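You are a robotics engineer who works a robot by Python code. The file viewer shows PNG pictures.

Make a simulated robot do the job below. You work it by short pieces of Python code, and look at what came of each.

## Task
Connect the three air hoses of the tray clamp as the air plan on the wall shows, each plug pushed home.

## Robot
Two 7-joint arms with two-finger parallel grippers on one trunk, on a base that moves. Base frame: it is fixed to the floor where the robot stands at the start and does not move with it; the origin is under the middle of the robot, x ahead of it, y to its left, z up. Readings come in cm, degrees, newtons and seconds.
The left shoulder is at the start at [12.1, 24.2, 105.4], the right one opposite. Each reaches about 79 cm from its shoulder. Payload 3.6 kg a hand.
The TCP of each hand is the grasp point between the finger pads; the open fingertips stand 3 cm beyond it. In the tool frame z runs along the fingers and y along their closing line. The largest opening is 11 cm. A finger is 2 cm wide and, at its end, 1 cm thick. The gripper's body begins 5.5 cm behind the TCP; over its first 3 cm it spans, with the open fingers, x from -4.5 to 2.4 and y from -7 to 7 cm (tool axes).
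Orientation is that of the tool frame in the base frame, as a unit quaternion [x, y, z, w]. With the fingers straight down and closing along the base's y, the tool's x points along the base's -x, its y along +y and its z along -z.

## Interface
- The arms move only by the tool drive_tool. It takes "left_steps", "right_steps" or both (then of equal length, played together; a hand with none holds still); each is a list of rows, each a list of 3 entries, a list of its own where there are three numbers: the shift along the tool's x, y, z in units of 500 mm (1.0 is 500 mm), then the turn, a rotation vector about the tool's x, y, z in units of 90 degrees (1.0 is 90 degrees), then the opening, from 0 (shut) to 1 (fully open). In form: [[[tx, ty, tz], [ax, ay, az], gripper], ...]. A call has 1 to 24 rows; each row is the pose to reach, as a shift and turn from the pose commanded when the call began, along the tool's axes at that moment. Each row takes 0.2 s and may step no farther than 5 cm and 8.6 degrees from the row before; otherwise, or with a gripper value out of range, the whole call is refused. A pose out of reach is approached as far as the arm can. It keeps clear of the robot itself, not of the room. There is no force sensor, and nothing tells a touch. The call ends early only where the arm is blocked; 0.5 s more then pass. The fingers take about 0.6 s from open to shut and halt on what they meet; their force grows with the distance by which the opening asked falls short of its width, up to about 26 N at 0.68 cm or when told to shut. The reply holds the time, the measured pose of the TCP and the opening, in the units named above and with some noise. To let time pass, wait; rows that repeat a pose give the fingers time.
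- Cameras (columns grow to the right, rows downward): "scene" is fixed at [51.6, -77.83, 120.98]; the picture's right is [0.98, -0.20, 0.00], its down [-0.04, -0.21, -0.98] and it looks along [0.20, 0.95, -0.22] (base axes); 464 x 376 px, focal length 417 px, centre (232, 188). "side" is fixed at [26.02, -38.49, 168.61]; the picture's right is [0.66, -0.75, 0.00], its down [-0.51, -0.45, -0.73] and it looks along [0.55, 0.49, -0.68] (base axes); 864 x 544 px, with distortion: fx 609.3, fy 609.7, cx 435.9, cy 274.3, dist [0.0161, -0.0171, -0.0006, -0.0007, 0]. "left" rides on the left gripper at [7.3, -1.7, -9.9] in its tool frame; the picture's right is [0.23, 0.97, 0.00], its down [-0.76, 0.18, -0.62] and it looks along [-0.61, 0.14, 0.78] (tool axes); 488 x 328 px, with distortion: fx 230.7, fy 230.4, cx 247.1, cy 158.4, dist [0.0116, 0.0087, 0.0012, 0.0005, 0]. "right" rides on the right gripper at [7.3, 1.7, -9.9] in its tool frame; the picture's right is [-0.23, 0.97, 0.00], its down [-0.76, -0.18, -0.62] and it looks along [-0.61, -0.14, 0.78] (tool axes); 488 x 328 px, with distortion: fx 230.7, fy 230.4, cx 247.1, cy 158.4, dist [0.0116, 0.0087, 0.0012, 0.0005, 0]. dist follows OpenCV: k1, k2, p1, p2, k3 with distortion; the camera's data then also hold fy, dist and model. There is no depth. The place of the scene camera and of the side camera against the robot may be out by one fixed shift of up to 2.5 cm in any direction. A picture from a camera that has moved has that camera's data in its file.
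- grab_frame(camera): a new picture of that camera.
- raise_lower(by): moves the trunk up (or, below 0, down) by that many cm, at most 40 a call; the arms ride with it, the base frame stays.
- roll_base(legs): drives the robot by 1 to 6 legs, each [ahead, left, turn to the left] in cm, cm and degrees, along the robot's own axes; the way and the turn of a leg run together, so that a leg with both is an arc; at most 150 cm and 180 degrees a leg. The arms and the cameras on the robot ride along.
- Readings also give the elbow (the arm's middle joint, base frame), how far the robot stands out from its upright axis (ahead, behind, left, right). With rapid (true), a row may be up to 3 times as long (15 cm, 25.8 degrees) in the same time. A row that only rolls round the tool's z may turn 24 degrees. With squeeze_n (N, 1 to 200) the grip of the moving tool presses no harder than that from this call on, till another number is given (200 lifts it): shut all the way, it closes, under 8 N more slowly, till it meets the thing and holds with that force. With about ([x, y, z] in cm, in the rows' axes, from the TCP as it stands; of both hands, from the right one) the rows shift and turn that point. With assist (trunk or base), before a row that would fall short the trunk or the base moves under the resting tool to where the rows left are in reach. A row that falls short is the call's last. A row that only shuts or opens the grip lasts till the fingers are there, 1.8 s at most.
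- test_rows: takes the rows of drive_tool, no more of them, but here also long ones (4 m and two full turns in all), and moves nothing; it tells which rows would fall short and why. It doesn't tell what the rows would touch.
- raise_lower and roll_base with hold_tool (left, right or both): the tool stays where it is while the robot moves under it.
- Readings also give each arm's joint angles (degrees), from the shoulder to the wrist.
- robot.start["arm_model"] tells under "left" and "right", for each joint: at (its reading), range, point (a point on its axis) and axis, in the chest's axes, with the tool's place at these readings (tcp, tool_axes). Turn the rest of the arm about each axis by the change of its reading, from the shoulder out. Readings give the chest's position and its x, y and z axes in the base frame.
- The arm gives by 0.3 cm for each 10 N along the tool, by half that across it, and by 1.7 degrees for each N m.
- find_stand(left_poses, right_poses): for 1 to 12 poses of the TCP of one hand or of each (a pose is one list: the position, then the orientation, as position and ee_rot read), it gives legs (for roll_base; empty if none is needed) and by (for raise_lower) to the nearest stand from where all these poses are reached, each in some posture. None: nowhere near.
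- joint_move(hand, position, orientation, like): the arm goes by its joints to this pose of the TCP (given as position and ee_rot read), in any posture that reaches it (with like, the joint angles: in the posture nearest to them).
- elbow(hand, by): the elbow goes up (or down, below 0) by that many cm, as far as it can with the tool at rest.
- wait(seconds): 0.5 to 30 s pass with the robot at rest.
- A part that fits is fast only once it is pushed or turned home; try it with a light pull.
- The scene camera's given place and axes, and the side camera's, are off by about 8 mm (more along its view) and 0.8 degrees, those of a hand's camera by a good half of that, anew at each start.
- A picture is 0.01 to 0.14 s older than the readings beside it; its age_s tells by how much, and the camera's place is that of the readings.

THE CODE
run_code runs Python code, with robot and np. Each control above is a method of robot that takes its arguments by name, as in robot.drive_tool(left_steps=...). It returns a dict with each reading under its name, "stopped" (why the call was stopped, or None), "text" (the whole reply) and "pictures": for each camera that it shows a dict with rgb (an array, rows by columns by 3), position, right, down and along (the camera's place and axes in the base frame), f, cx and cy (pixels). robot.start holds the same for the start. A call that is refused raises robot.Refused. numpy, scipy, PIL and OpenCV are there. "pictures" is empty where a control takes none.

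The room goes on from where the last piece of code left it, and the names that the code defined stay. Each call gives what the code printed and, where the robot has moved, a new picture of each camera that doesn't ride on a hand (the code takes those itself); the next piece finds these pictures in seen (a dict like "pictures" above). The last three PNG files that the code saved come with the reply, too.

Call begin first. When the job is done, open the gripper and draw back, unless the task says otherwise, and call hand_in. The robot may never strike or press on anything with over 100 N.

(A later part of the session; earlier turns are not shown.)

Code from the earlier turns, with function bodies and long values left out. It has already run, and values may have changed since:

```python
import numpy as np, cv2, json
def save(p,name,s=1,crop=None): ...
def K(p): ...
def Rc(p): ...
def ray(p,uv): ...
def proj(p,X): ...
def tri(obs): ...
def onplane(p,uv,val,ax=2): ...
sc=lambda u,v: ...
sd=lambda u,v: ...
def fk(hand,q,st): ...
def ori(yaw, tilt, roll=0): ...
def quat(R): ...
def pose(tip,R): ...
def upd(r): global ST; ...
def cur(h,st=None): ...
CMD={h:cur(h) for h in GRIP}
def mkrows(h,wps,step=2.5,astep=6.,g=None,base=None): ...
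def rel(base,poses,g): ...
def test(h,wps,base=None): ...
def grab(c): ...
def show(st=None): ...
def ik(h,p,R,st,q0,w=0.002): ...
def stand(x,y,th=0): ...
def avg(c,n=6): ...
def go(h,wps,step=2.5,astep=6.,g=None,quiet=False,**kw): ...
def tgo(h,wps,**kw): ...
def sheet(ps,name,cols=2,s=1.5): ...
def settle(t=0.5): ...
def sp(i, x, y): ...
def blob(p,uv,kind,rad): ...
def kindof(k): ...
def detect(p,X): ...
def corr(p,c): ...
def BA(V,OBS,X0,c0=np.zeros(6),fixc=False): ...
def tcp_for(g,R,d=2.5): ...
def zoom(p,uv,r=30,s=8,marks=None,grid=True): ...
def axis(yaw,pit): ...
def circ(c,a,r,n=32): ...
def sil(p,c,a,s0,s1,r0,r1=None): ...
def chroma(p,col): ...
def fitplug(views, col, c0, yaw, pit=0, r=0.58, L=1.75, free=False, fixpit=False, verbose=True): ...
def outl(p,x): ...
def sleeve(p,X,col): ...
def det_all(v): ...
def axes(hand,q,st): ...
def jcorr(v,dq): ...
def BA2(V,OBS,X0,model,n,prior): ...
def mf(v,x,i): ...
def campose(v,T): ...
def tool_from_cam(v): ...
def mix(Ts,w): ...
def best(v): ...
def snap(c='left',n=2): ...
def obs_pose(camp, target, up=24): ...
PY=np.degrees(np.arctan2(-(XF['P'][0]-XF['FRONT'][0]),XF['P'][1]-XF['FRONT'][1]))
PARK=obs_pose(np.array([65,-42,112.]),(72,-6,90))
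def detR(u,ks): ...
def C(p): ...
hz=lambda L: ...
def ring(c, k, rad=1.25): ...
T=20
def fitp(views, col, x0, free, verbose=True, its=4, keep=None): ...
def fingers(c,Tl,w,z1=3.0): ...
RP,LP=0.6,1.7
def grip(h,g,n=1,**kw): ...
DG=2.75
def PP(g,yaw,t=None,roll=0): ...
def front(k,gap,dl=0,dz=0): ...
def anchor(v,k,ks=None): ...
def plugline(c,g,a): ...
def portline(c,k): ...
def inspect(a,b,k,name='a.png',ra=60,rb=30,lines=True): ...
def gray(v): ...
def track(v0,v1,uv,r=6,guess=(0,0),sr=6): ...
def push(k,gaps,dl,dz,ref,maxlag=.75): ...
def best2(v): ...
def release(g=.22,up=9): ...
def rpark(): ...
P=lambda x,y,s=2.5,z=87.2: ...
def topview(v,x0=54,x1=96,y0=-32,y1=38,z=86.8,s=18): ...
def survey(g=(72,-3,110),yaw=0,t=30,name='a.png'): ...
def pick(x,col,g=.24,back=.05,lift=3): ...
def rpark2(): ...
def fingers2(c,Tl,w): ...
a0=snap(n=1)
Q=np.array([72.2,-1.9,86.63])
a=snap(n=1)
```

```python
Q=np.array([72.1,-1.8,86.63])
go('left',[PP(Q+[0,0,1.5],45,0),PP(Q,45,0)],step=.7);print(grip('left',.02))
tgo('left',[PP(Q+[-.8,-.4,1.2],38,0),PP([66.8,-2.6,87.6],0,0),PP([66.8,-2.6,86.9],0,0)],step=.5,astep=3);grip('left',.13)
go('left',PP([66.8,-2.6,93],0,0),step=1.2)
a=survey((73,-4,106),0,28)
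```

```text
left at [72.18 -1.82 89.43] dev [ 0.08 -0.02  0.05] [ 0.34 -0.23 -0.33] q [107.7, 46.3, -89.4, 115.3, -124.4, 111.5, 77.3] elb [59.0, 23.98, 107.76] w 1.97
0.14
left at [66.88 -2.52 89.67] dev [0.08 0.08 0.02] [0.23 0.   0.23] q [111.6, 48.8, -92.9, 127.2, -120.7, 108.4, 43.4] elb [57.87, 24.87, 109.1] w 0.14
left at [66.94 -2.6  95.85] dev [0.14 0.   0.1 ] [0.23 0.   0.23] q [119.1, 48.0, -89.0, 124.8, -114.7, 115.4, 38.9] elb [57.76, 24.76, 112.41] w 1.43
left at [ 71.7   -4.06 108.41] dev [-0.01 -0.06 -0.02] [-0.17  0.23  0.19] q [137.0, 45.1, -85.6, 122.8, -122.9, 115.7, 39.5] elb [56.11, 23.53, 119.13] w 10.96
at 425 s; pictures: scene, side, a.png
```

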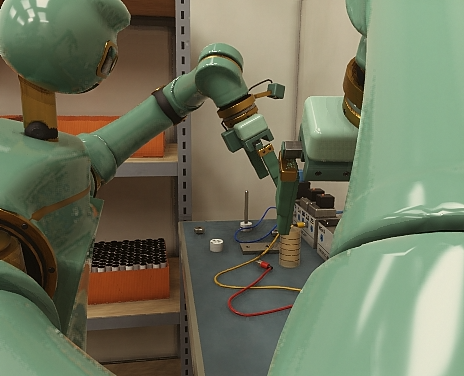

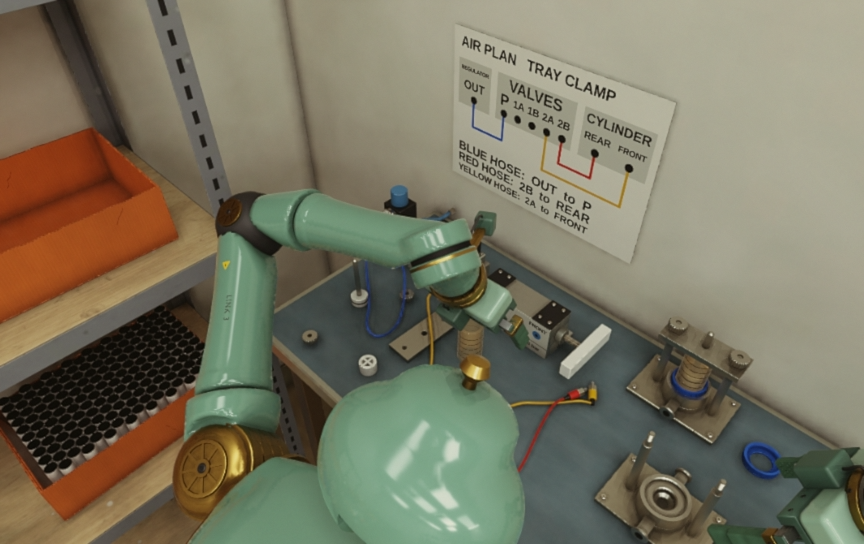

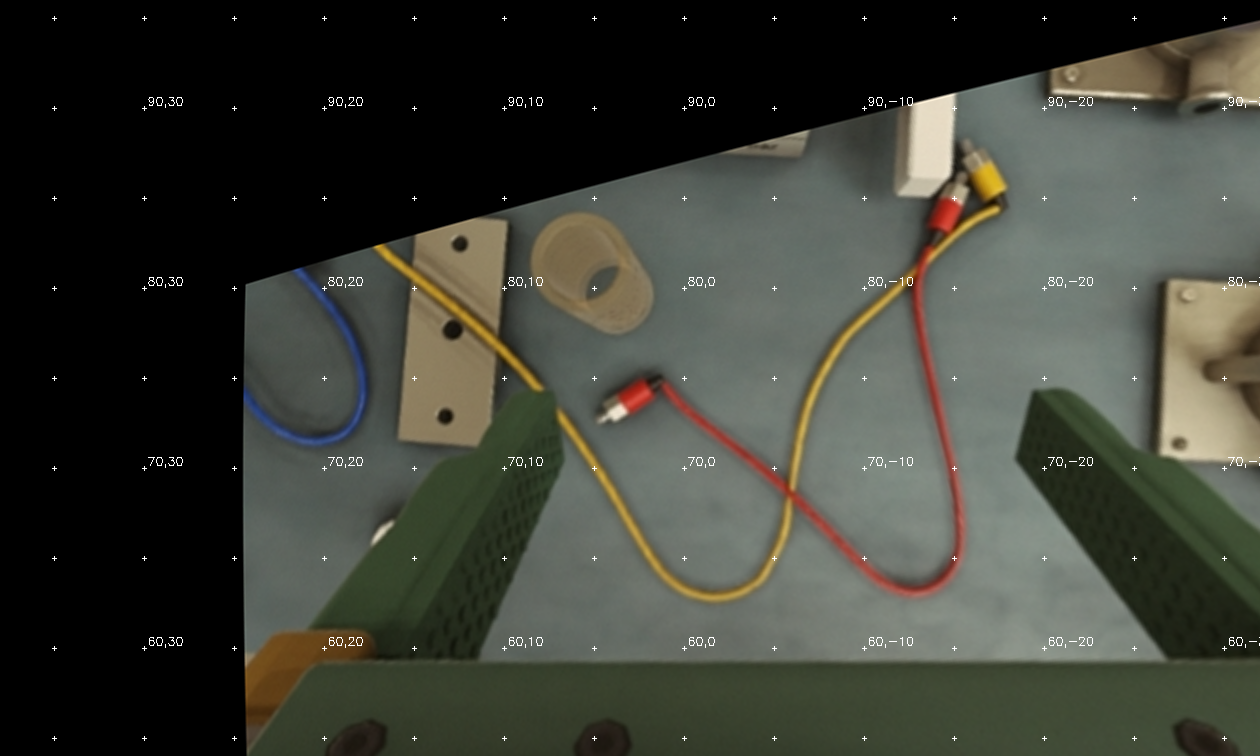

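```python
def pinch(Q,h,g=.17,zs=(86.45,86.35)):
    Q=np.array(Q,float)
    for z in zs:
        Q[2]=z
        go('left',[PP(Q+[0,0,1.0],h,0),PP(Q,h,0)],step=.6,g=g);w=grip('left',.02);print('pinch',z,w)
        if w>.27: return Q
        grip('left',g)
    raise RuntimeError('missed')
Q=np.array([72.15,-1.75,86.45])
tgo('left',[PP(Q+[0,0,10],43,5),PP(Q+[0,0,3],43,0)],g=.17)
Q=pinch(Q,43)
tgo('left',[PP(Q+[-.8,-.4,1.2],38,0),PP([66.8,-2.6,87.6],0,0),PP([66.8,-2.6,86.8],0,0)],step=.5,astep=3);grip('left',.13)
go('left',PP([66.8,-2.6,93],0,0),step=1.2)
a=survey((73,-4,106),0,28)
```

```text
left at [72.37 -1.82 92.17] dev [ 0.22 -0.07 -0.03] [ 0.15 -0.06  0.07] q [112.1, 46.1, -88.3, 114.7, -121.8, 115.3, 73.4] elb [58.91, 23.89, 108.72] w 1.86
left at [72.23 -1.91 89.22] dev [ 0.08 -0.16  0.02] [ 0.15 -0.06  0.07] q [108.2, 46.3, -89.2, 115.4, -124.1, 111.9, 75.5] elb [58.89, 23.74, 107.51] w 1.86
pinch 86.45 0.37
left at [66.81 -2.64 89.62] dev [ 0.01 -0.04  0.07] [ 0.   -0.11 -0.23] q [112.0, 49.0, -92.1, 127.6, -120.5, 108.8, 43.2] elb [57.49, 24.9, 108.59] w 0.37
left at [66.84 -2.73 95.64] dev [ 0.04 -0.13 -0.11] [-0.11 -0.11 -0.23] q [119.8, 48.3, -89.2, 125.1, -114.1, 114.9, 38.9] elb [57.72, 24.83, 112.27] w 1.48
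left at [ 71.61  -4.01 108.48] dev [-0.1  -0.01  0.05] [ 0.03  0.23 -0.11] q [135.2, 45.0, -84.3, 122.9, -124.2, 116.7, 38.8] elb [56.02, 23.39, 118.67] w 11.02
at 441 s; pictures: scene, side, a.png
```

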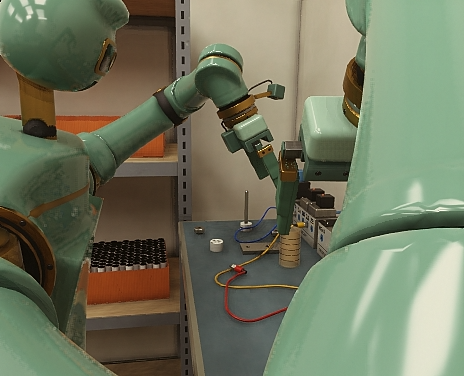

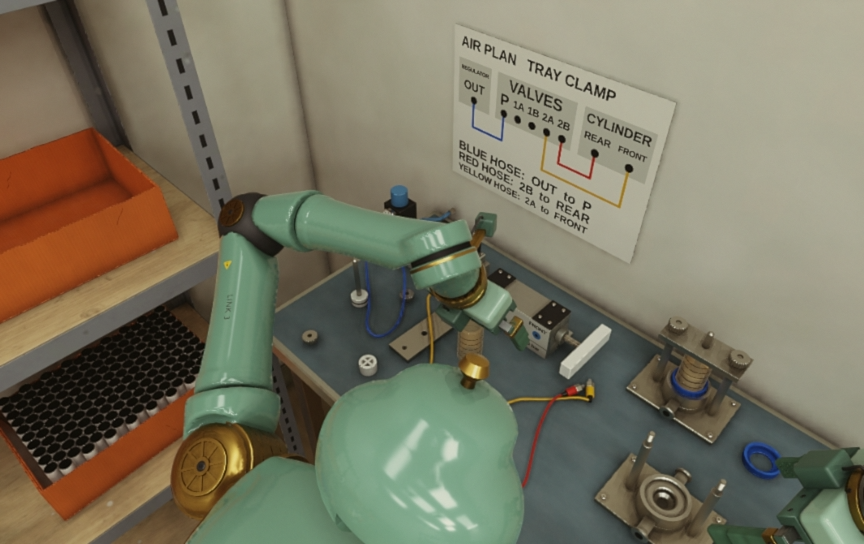

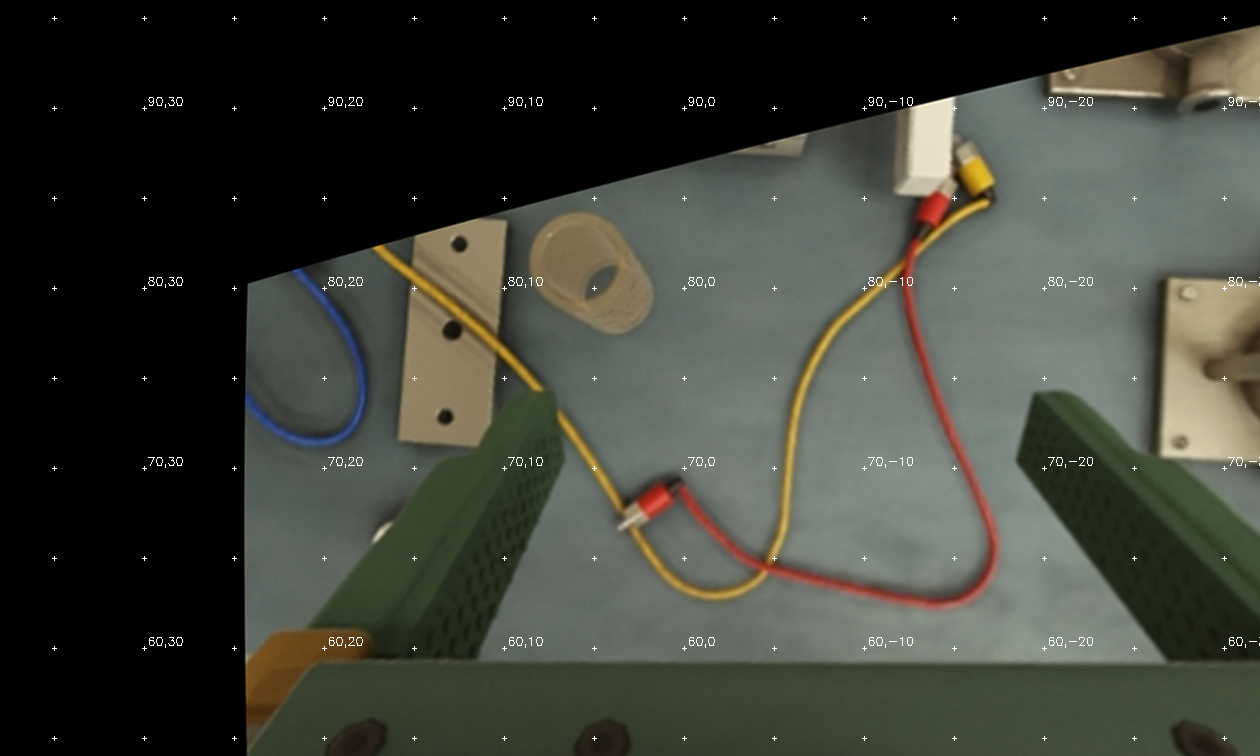

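```python
x=fitp([C(a)],'r',[68.2,1.6,86.9,127,0,RP,LP],[0,1,3])
G=x[:3].copy();yaw=x[3]
tgo('left',[PP([70,0,103],60),PP(G+[0,0,10],yaw),PP(G+[0,0,3.5],yaw)],g=.24);settle()
a=snap(n=1);x=fitp([C(a)],'r',x,[0,1,3]);save(a,'a.png',2)
sheet([zoom(a,proj(C(a),x[:3]),50,8,outl(C(a),x))],'b.png',1,1)
```

```text
plug [ 68.2    1.59  86.9  125.63   0.     0.6    1.7 ] rms 0.35
left at [68.99  0.84 93.13] dev [0.24 0.02 0.15] [ 0.04 -0.33 -0.06] q [115.6, 41.4, -94.7, 112.6, -129.5, 138.3, 144.4] elb [60.13, 21.78, 110.86] w 2.67
plug [ 68.22   1.5   86.9  125.84   0.     0.6    1.7 ] rms 0.6
at 448 s; pictures: scene, side, a.png, b.png
```

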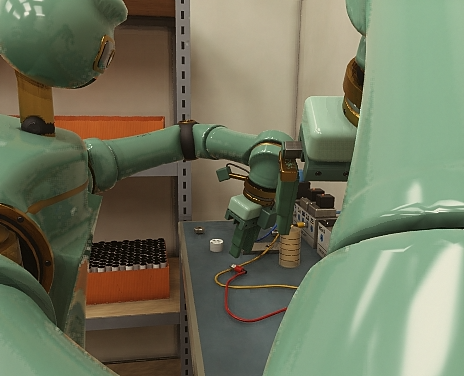

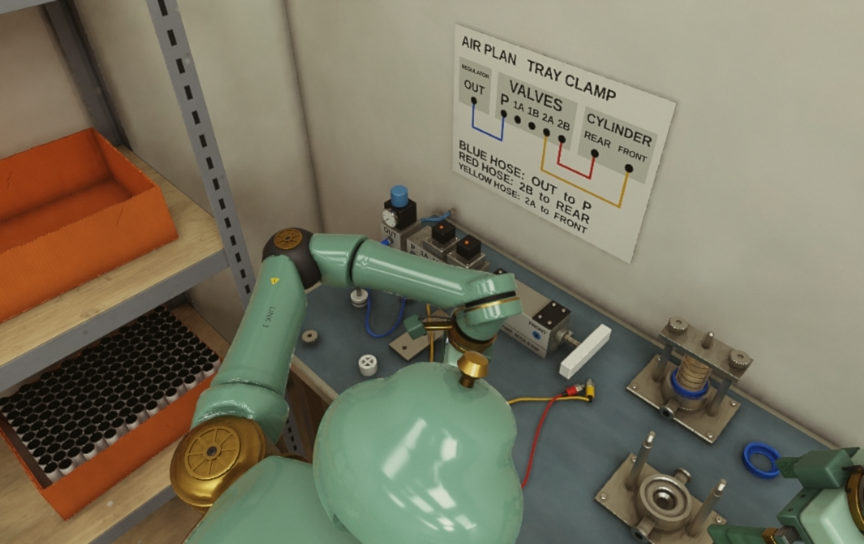

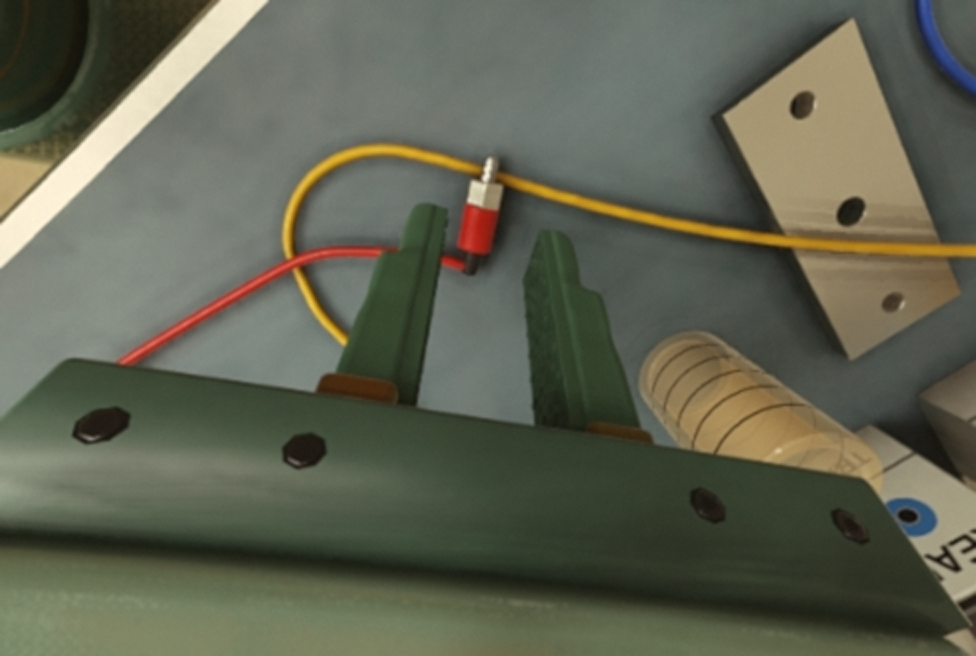

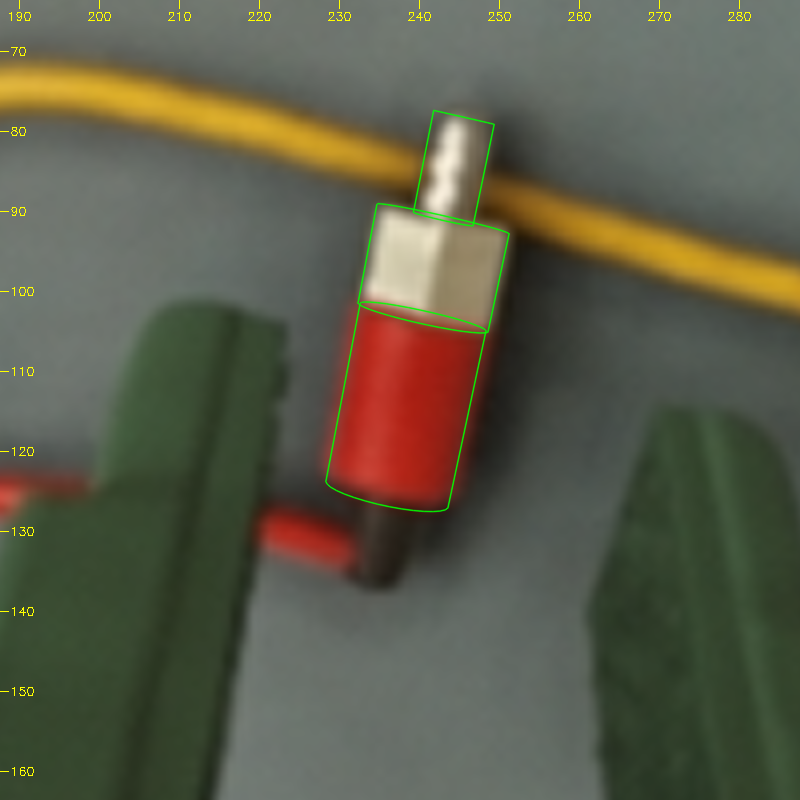

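```python
G,yaw,ah=pick(x,'r',back=.0)
tgo('left',[PP([69,2,94],80),PP([70,3,95],20),PP([71,4,95],PY)],step=1,astep=5)
tgo('right',[PARK,obs_pose(np.array([72,-17,101.]),(73,4,95),up=16)]);settle()
a4=snap(n=2);b4=snap('right',3)
def inhand(a,b,name='b.png',rb=35):
    Tl=best(a);g=Tl[0]+Tl[1][:,2]*DG;ax=Tl[1]@np.array([np.cos(np.radians(T)),0,np.sin(np.radians(T))]);cb=C(b)
    uv=proj(cb,g+ax*.8)
    sheet([zoom(b,uv,rb,12,plugline(cb,g,ax)+fingers(cb,Tl,1.19))[::-1,::-1],zoom(b,uv,rb,12)[::-1,::-1]],name,2,1)
inhand(a4,b4);sheet([a4,b4['rgb'][::-1,::-1]],'c.png',2,1.8)
```

```text
plug [ 68.22   1.54  86.9  125.54   0.     0.6    1.7 ] rms 0.69
left at [68.74  0.69 89.52] dev [ 0.02 -0.1   0.04] [ 0.04 -0.33  0.03] q [110.3, 41.4, -94.9, 113.4, -131.8, 134.6, 147.7] elb [60.51, 22.11, 108.72] w 2.67
width 1.2
left at [68.73  0.77 92.41] dev [ 0.01 -0.02 -0.07] [ 0.04 -0.33  0.03] q [114.6, 41.5, -94.6, 113.1, -129.9, 137.8, 145.2] elb [60.3, 21.84, 110.58] w 1.19
width 1.19
left at [70.29  4.11 97.49] dev [ 0.23  0.06 -0.09] [ 0.16 -0.06  0.11] q [131.1, 63.6, -100.1, 132.5, -122.3, 100.7, 34.5] elb [50.34, 29.78, 113.34] w 1.19
right at [ 74.26  -4.75 101.86] dev [-0.02  0.07 -0.11] [-0.12 -0.12 -0.22] q [86.3, 4.8, -57.5, 94.0, 99.2, -74.1, 12.2] elb [65.3, -45.1, 98.2] w 10.99
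at 464 s; pictures: scene, side, a.png, b.png, c.png
```

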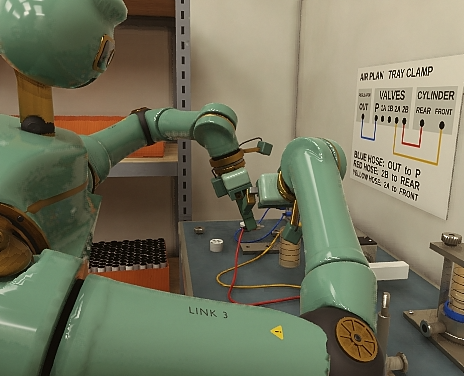

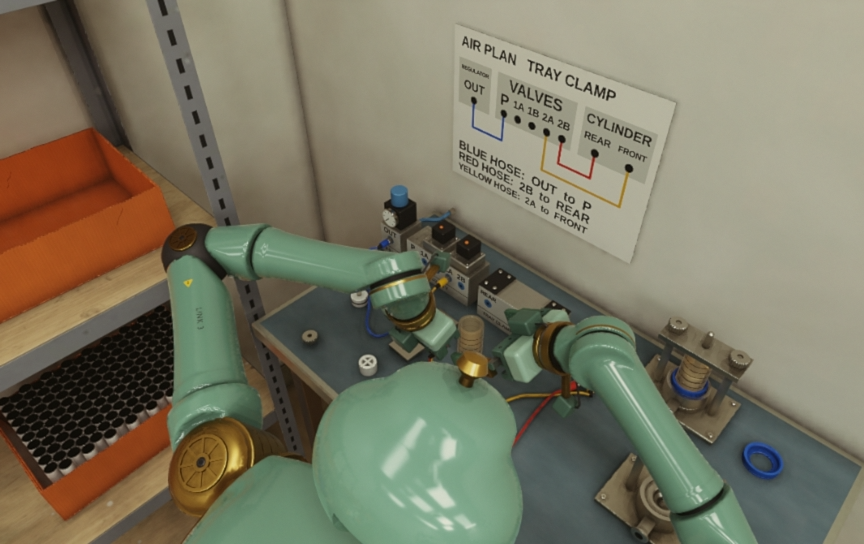

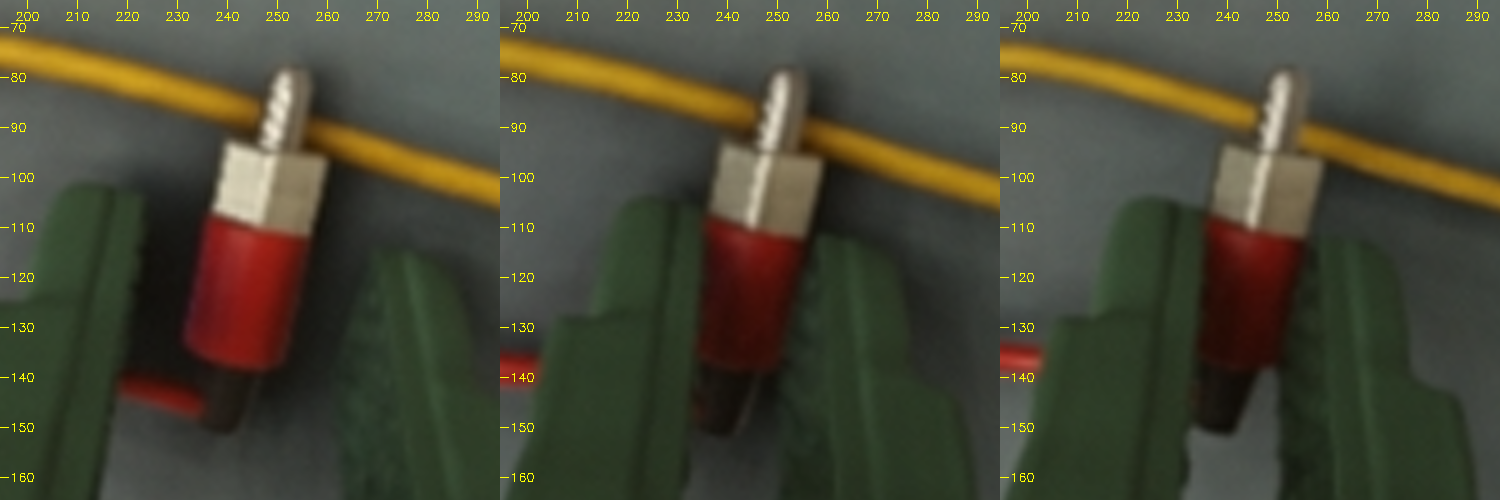

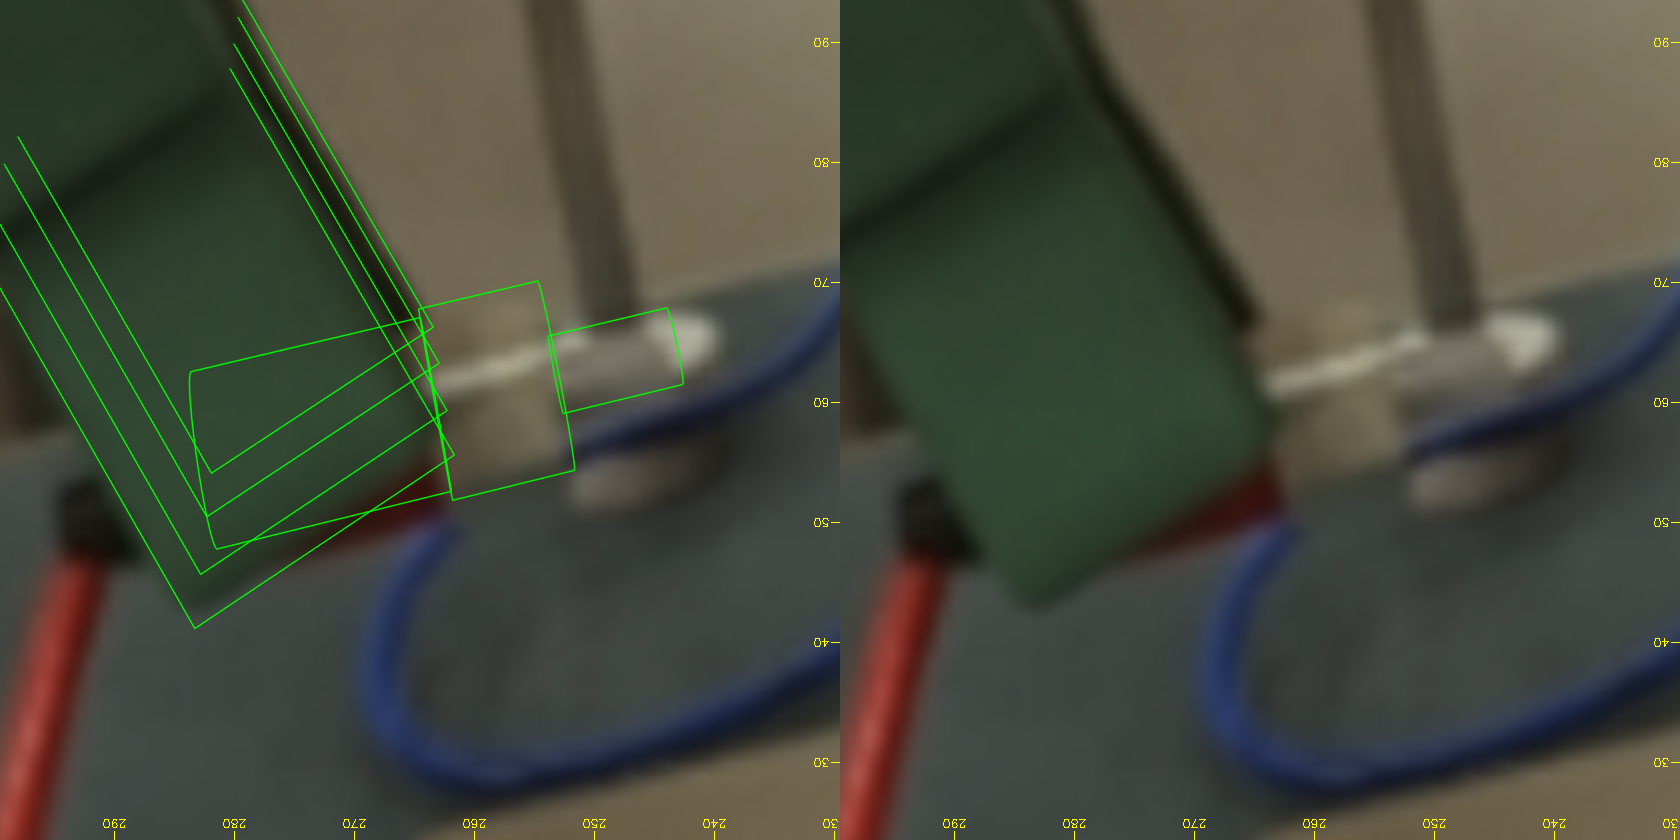

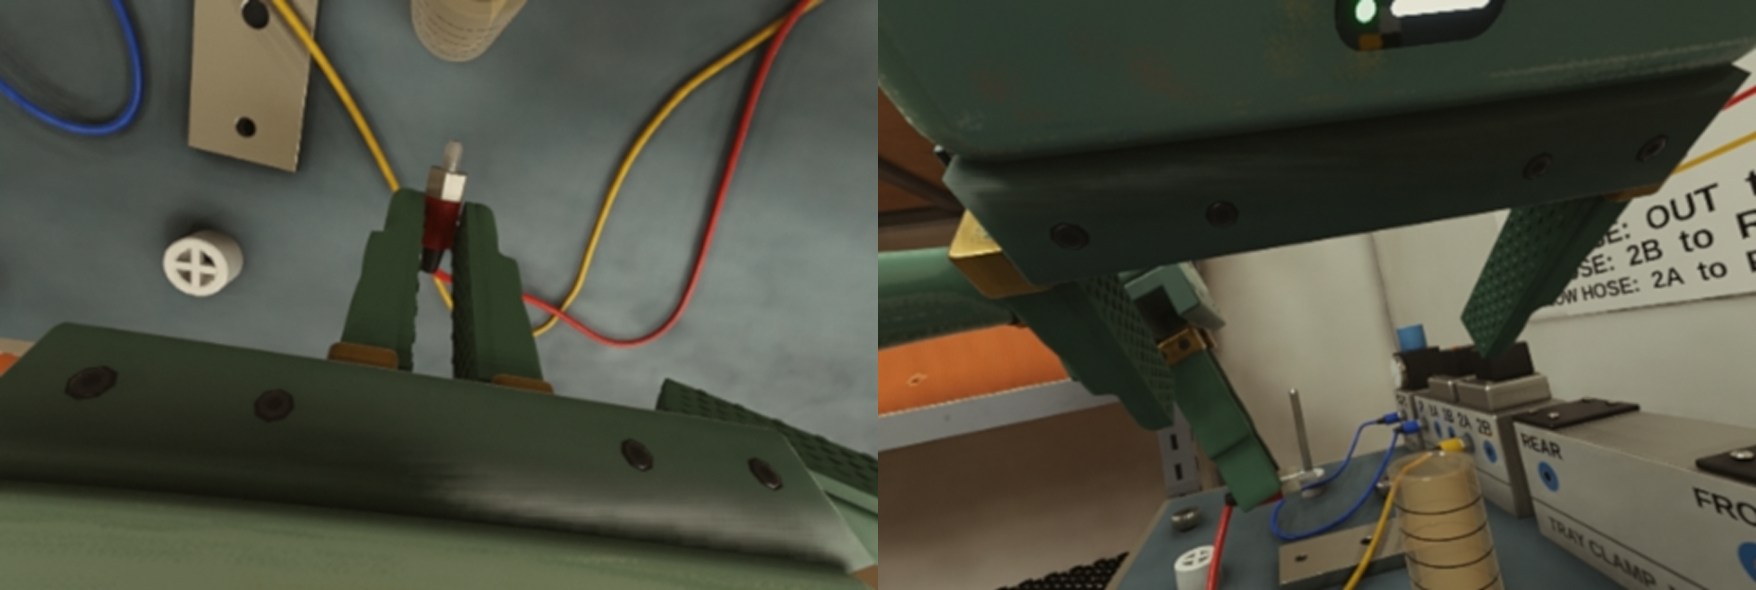

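```python
tgo('right',[obs_pose(np.array([68,-28,109.]),(78,0,90)),PARK])
r=upd(robot.elbow(hand='right',by=6));print(r['right_elbow'],cur('right')[0]-CMD['right'][0])
tgo('left',[PP([72,11,94.5],10),PP([76,20.5,94.5],10)],step=.9,astep=4);a2=snap(n=1);b2=snap('right',1)
dl,dz=0.02,0.14
tgo('left',[PP([81,17,95],PY),PP(front('2B',2.0,dl,dz)+[0,0,3],PY)],step=.8,astep=4);a3=snap(n=1);b3=snap('right',1)
sheet([a2,b2['rgb'][::-1,::-1],a3,b3['rgb'][::-1,::-1]],'a.png',2,1.8)
```

```text
right at [ 68.85 -30.96 107.89] dev [-0.04 -0.1  -0.21] [-0.08 -0.25 -0.31] q [105.3, 44.9, -55.6, 119.3, 139.3, -101.8, 32.1] elb [59.4, -65.42, 108.42] w 10.99
[56.78, -67.09, 114.08] [ 0.02 -0.12 -0.27]
left at [75.16 20.33 97.02] dev [ 0.09 -0.01 -0.06] [ 0.1  -0.11  0.03] q [130.6, 78.0, -103.6, 113.4, -126.5, 101.0, 13.7] elb [43.72, 33.01, 110.24] w 1.19
left at [83.04 13.7  96.26] dev [ 0.12 -0.1   0.11] [ 0.17 -0.17 -0.  ] q [122.5, 61.1, -101.3, 99.5, -119.7, 90.9, 8.8] elb [52.11, 29.18, 112.43] w 1.19
at 476 s; pictures: scene, side, a.png
```

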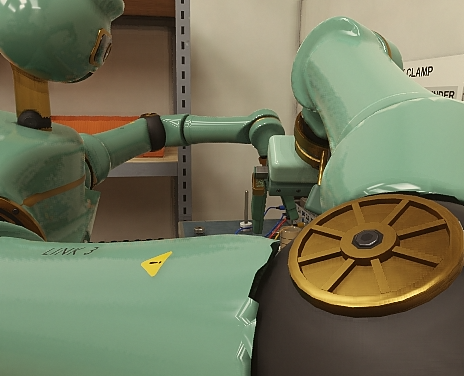

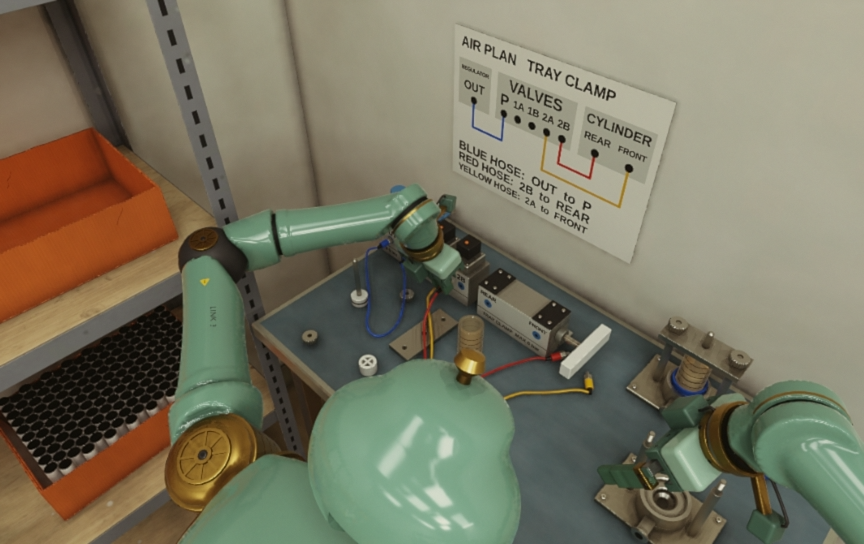

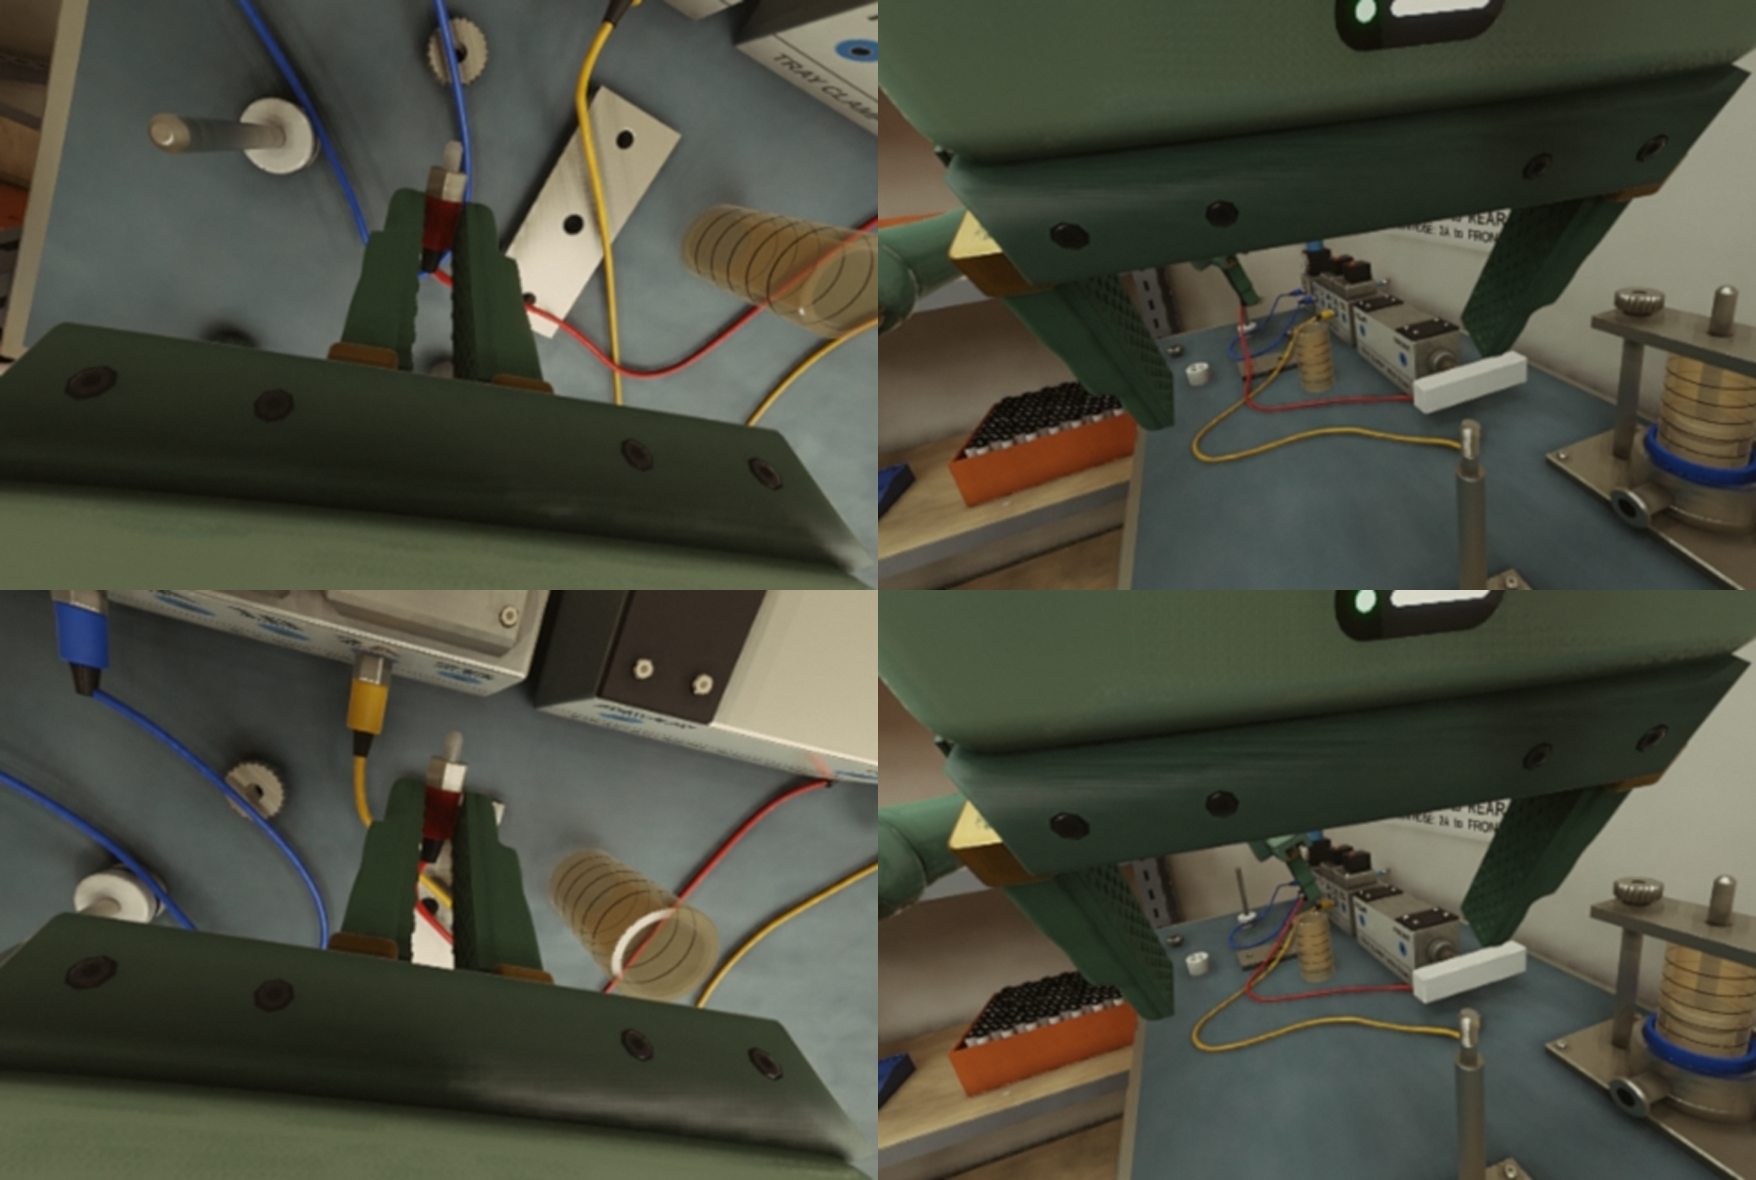

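```python
go('left',[PP(front('2B',2.0,dl,dz),PY)],step=.7)
tgo('right',[obs_pose(np.array([70,-24,106.]),(85,10,90.5)),obs_pose(np.array([78.5,-14,101.5]),(87.5,12,90.5),up=22)])
settle();a4=snap(n=3);b4=snap('right',3)
ca,cb=inspect(a4,b4,'2B',ra=60,rb=30);inspect(a4,b4,'2B','b.png',60,30,lines=False)
```

```text
left at [83.06 13.68 93.15] dev [ 0.14 -0.12 -0.  ] [ 0.06 -0.17 -0.02] q [118.6, 61.7, -101.5, 100.3, -120.9, 86.8, 11.2] elb [52.13, 29.24, 110.93] w 1.19
right at [84.07 -2.98 99.86] dev [-0.02  0.04 -0.07] [-0.04 -0.09  0.03] q [105.6, -1.4, -79.8, 67.2, 105.5, -62.6, 14.0] elb [66.38, -41.04, 108.72] w 10.99
 anchor left [[0.0, 0.09, -0.01]]
 anchor right [[0.03, 0.01, 0.06]]
assumed tip: gap 1.89 lat 0.10 up 0.14 axis [-0.05  0.08]
 anchor left [[0.0, 0.09, -0.01]]
 anchor right [[0.03, 0.01, 0.06]]
assumed tip: gap 1.89 lat 0.10 up 0.14 axis [-0.05  0.08]
at 481 s; pictures: scene, side, a.png, b.png
```

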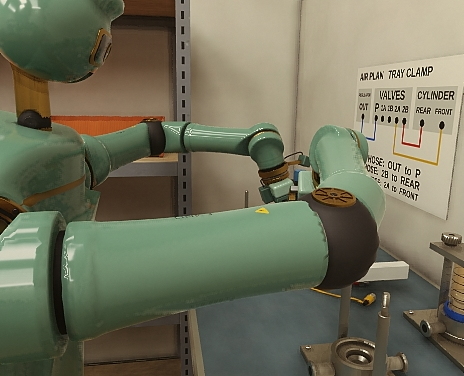

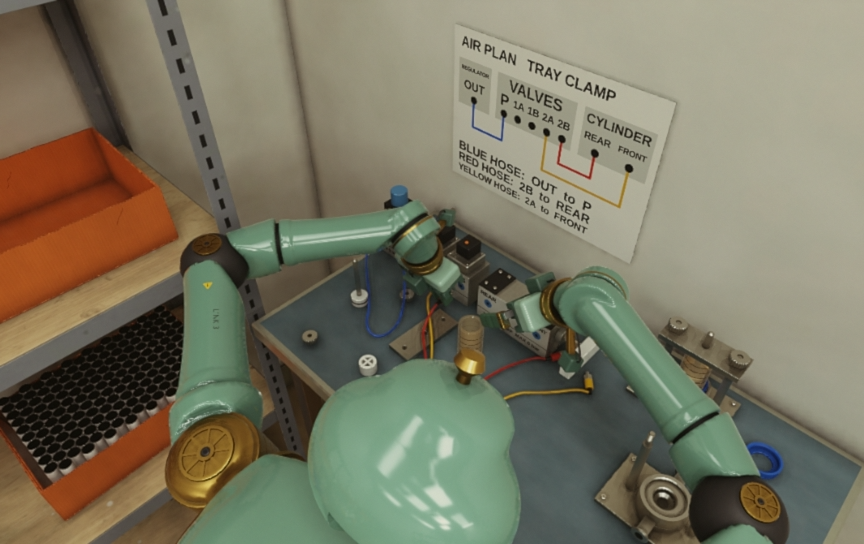

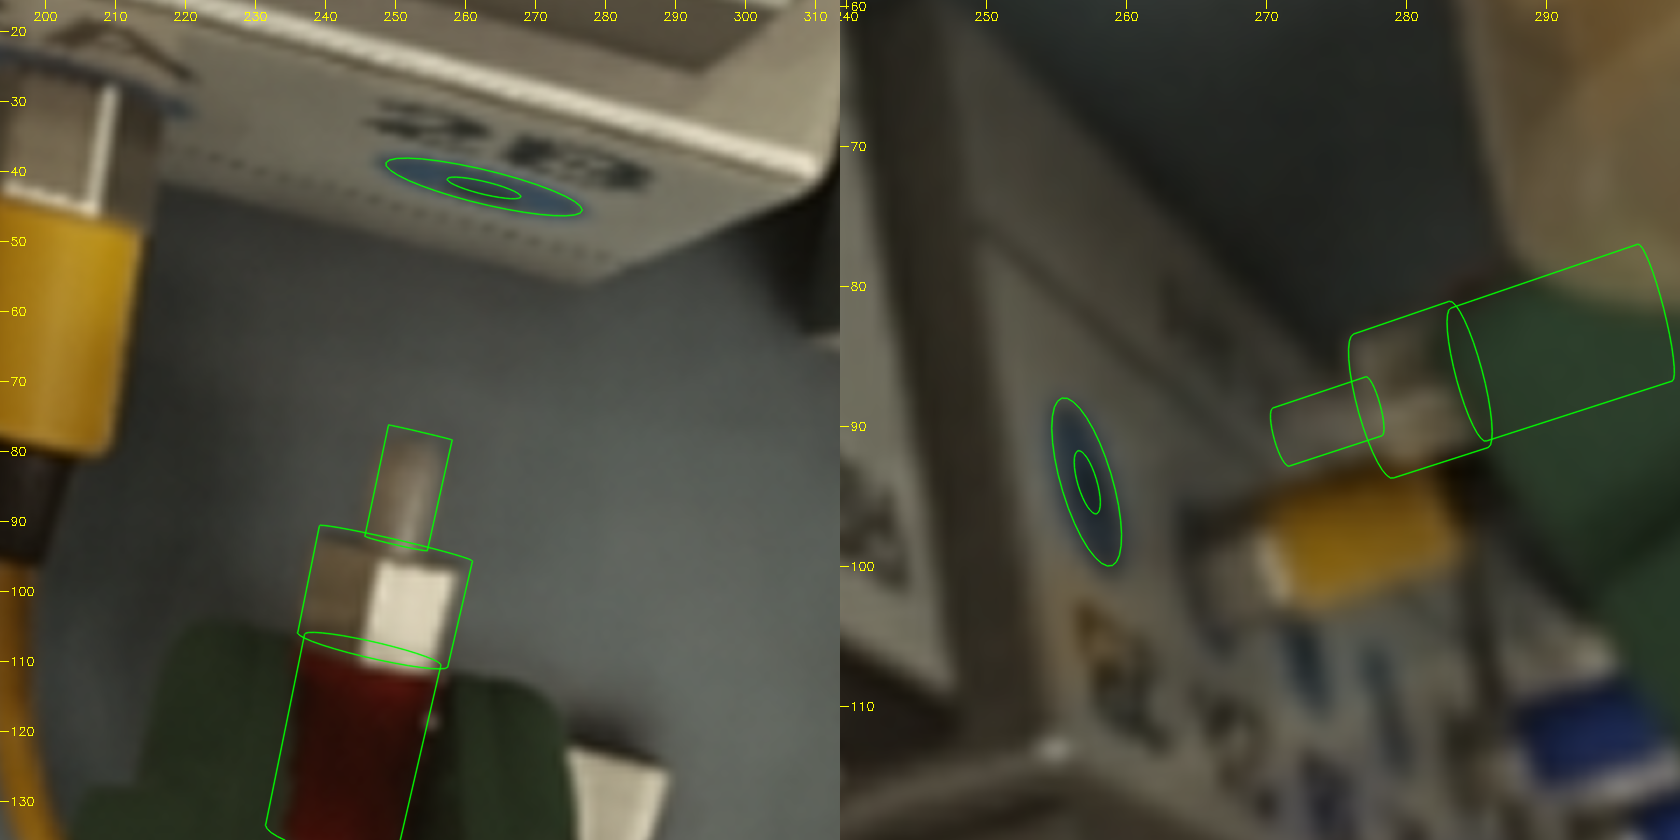

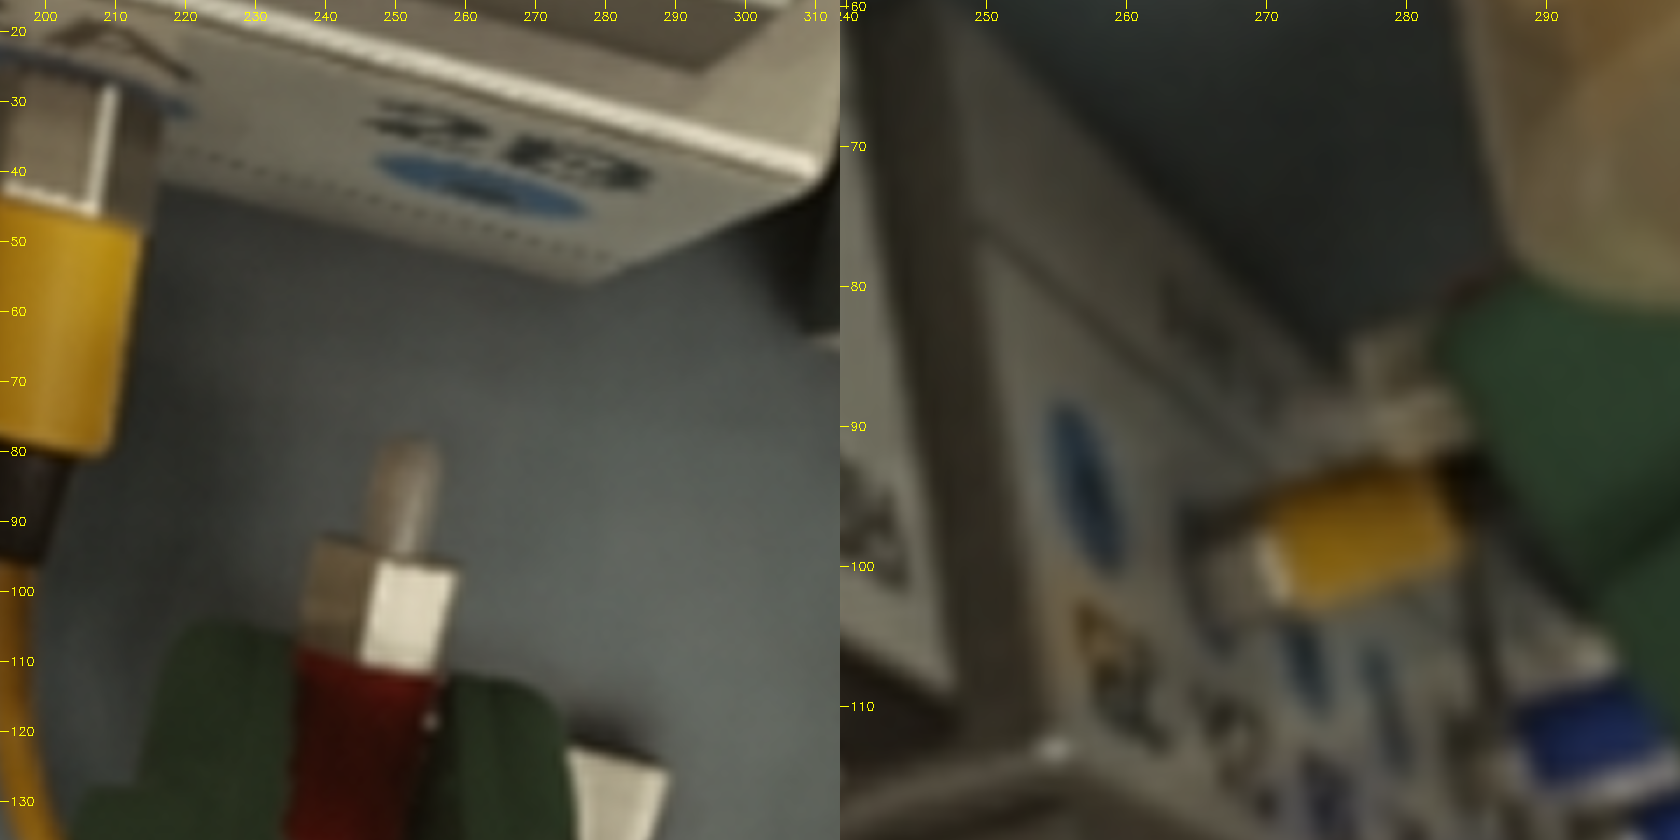

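```python
dl,dz=-0.10,0.12
go('left',PP(front('2B',0.6,dl,dz),PY),step=.4);settle()
a4=snap(n=2);b4=snap('right',2);ref=(a4,b4,.6)
o=push('2B',[.2,-.15,-.5],dl,dz,ref,maxlag=.3)
inspect(*o[-1],'2B','b.png',42,21,lines=False);
```

```text
left at [84.4  13.63 93.06] dev [ 0.09  0.03 -0.07] [-0.03 -0.17 -0.15] q [117.9, 59.4, -101.1, 97.0, -120.3, 86.3, 10.3] elb [52.99, 28.76, 111.07] w 1.19
gap 0.20: seen gap 0.42 rise -0.04 (0.86) | read gap 0.16 lat -0.01 z 0.02 rot [ 0.02 -0.16 -0.07] | slip px [ 0.75 -2.5 ] 0.86 1.19
gap -0.15: seen gap 0.37 rise -0.06 (0.72) | read gap -0.11 lat 0.03 z 0.07 rot [0.08 0.08 0.07] | slip px [ 0.38 -0.62] 0.95 1.19
gap -0.50: seen gap 0.25 rise -0.13 (0.62) | read gap -0.32 lat 0.05 z 0.05 rot [0.04 0.37 0.1 ] | slip px [-0.25  0.25] 0.95 1.19
 anchor right [[0.08, 0.01, 0.1]]
assumed tip: gap -0.37 lat -0.06 up 0.14 axis [ 0.06 -0.25]
at 487 s; pictures: scene, side, b.png
```

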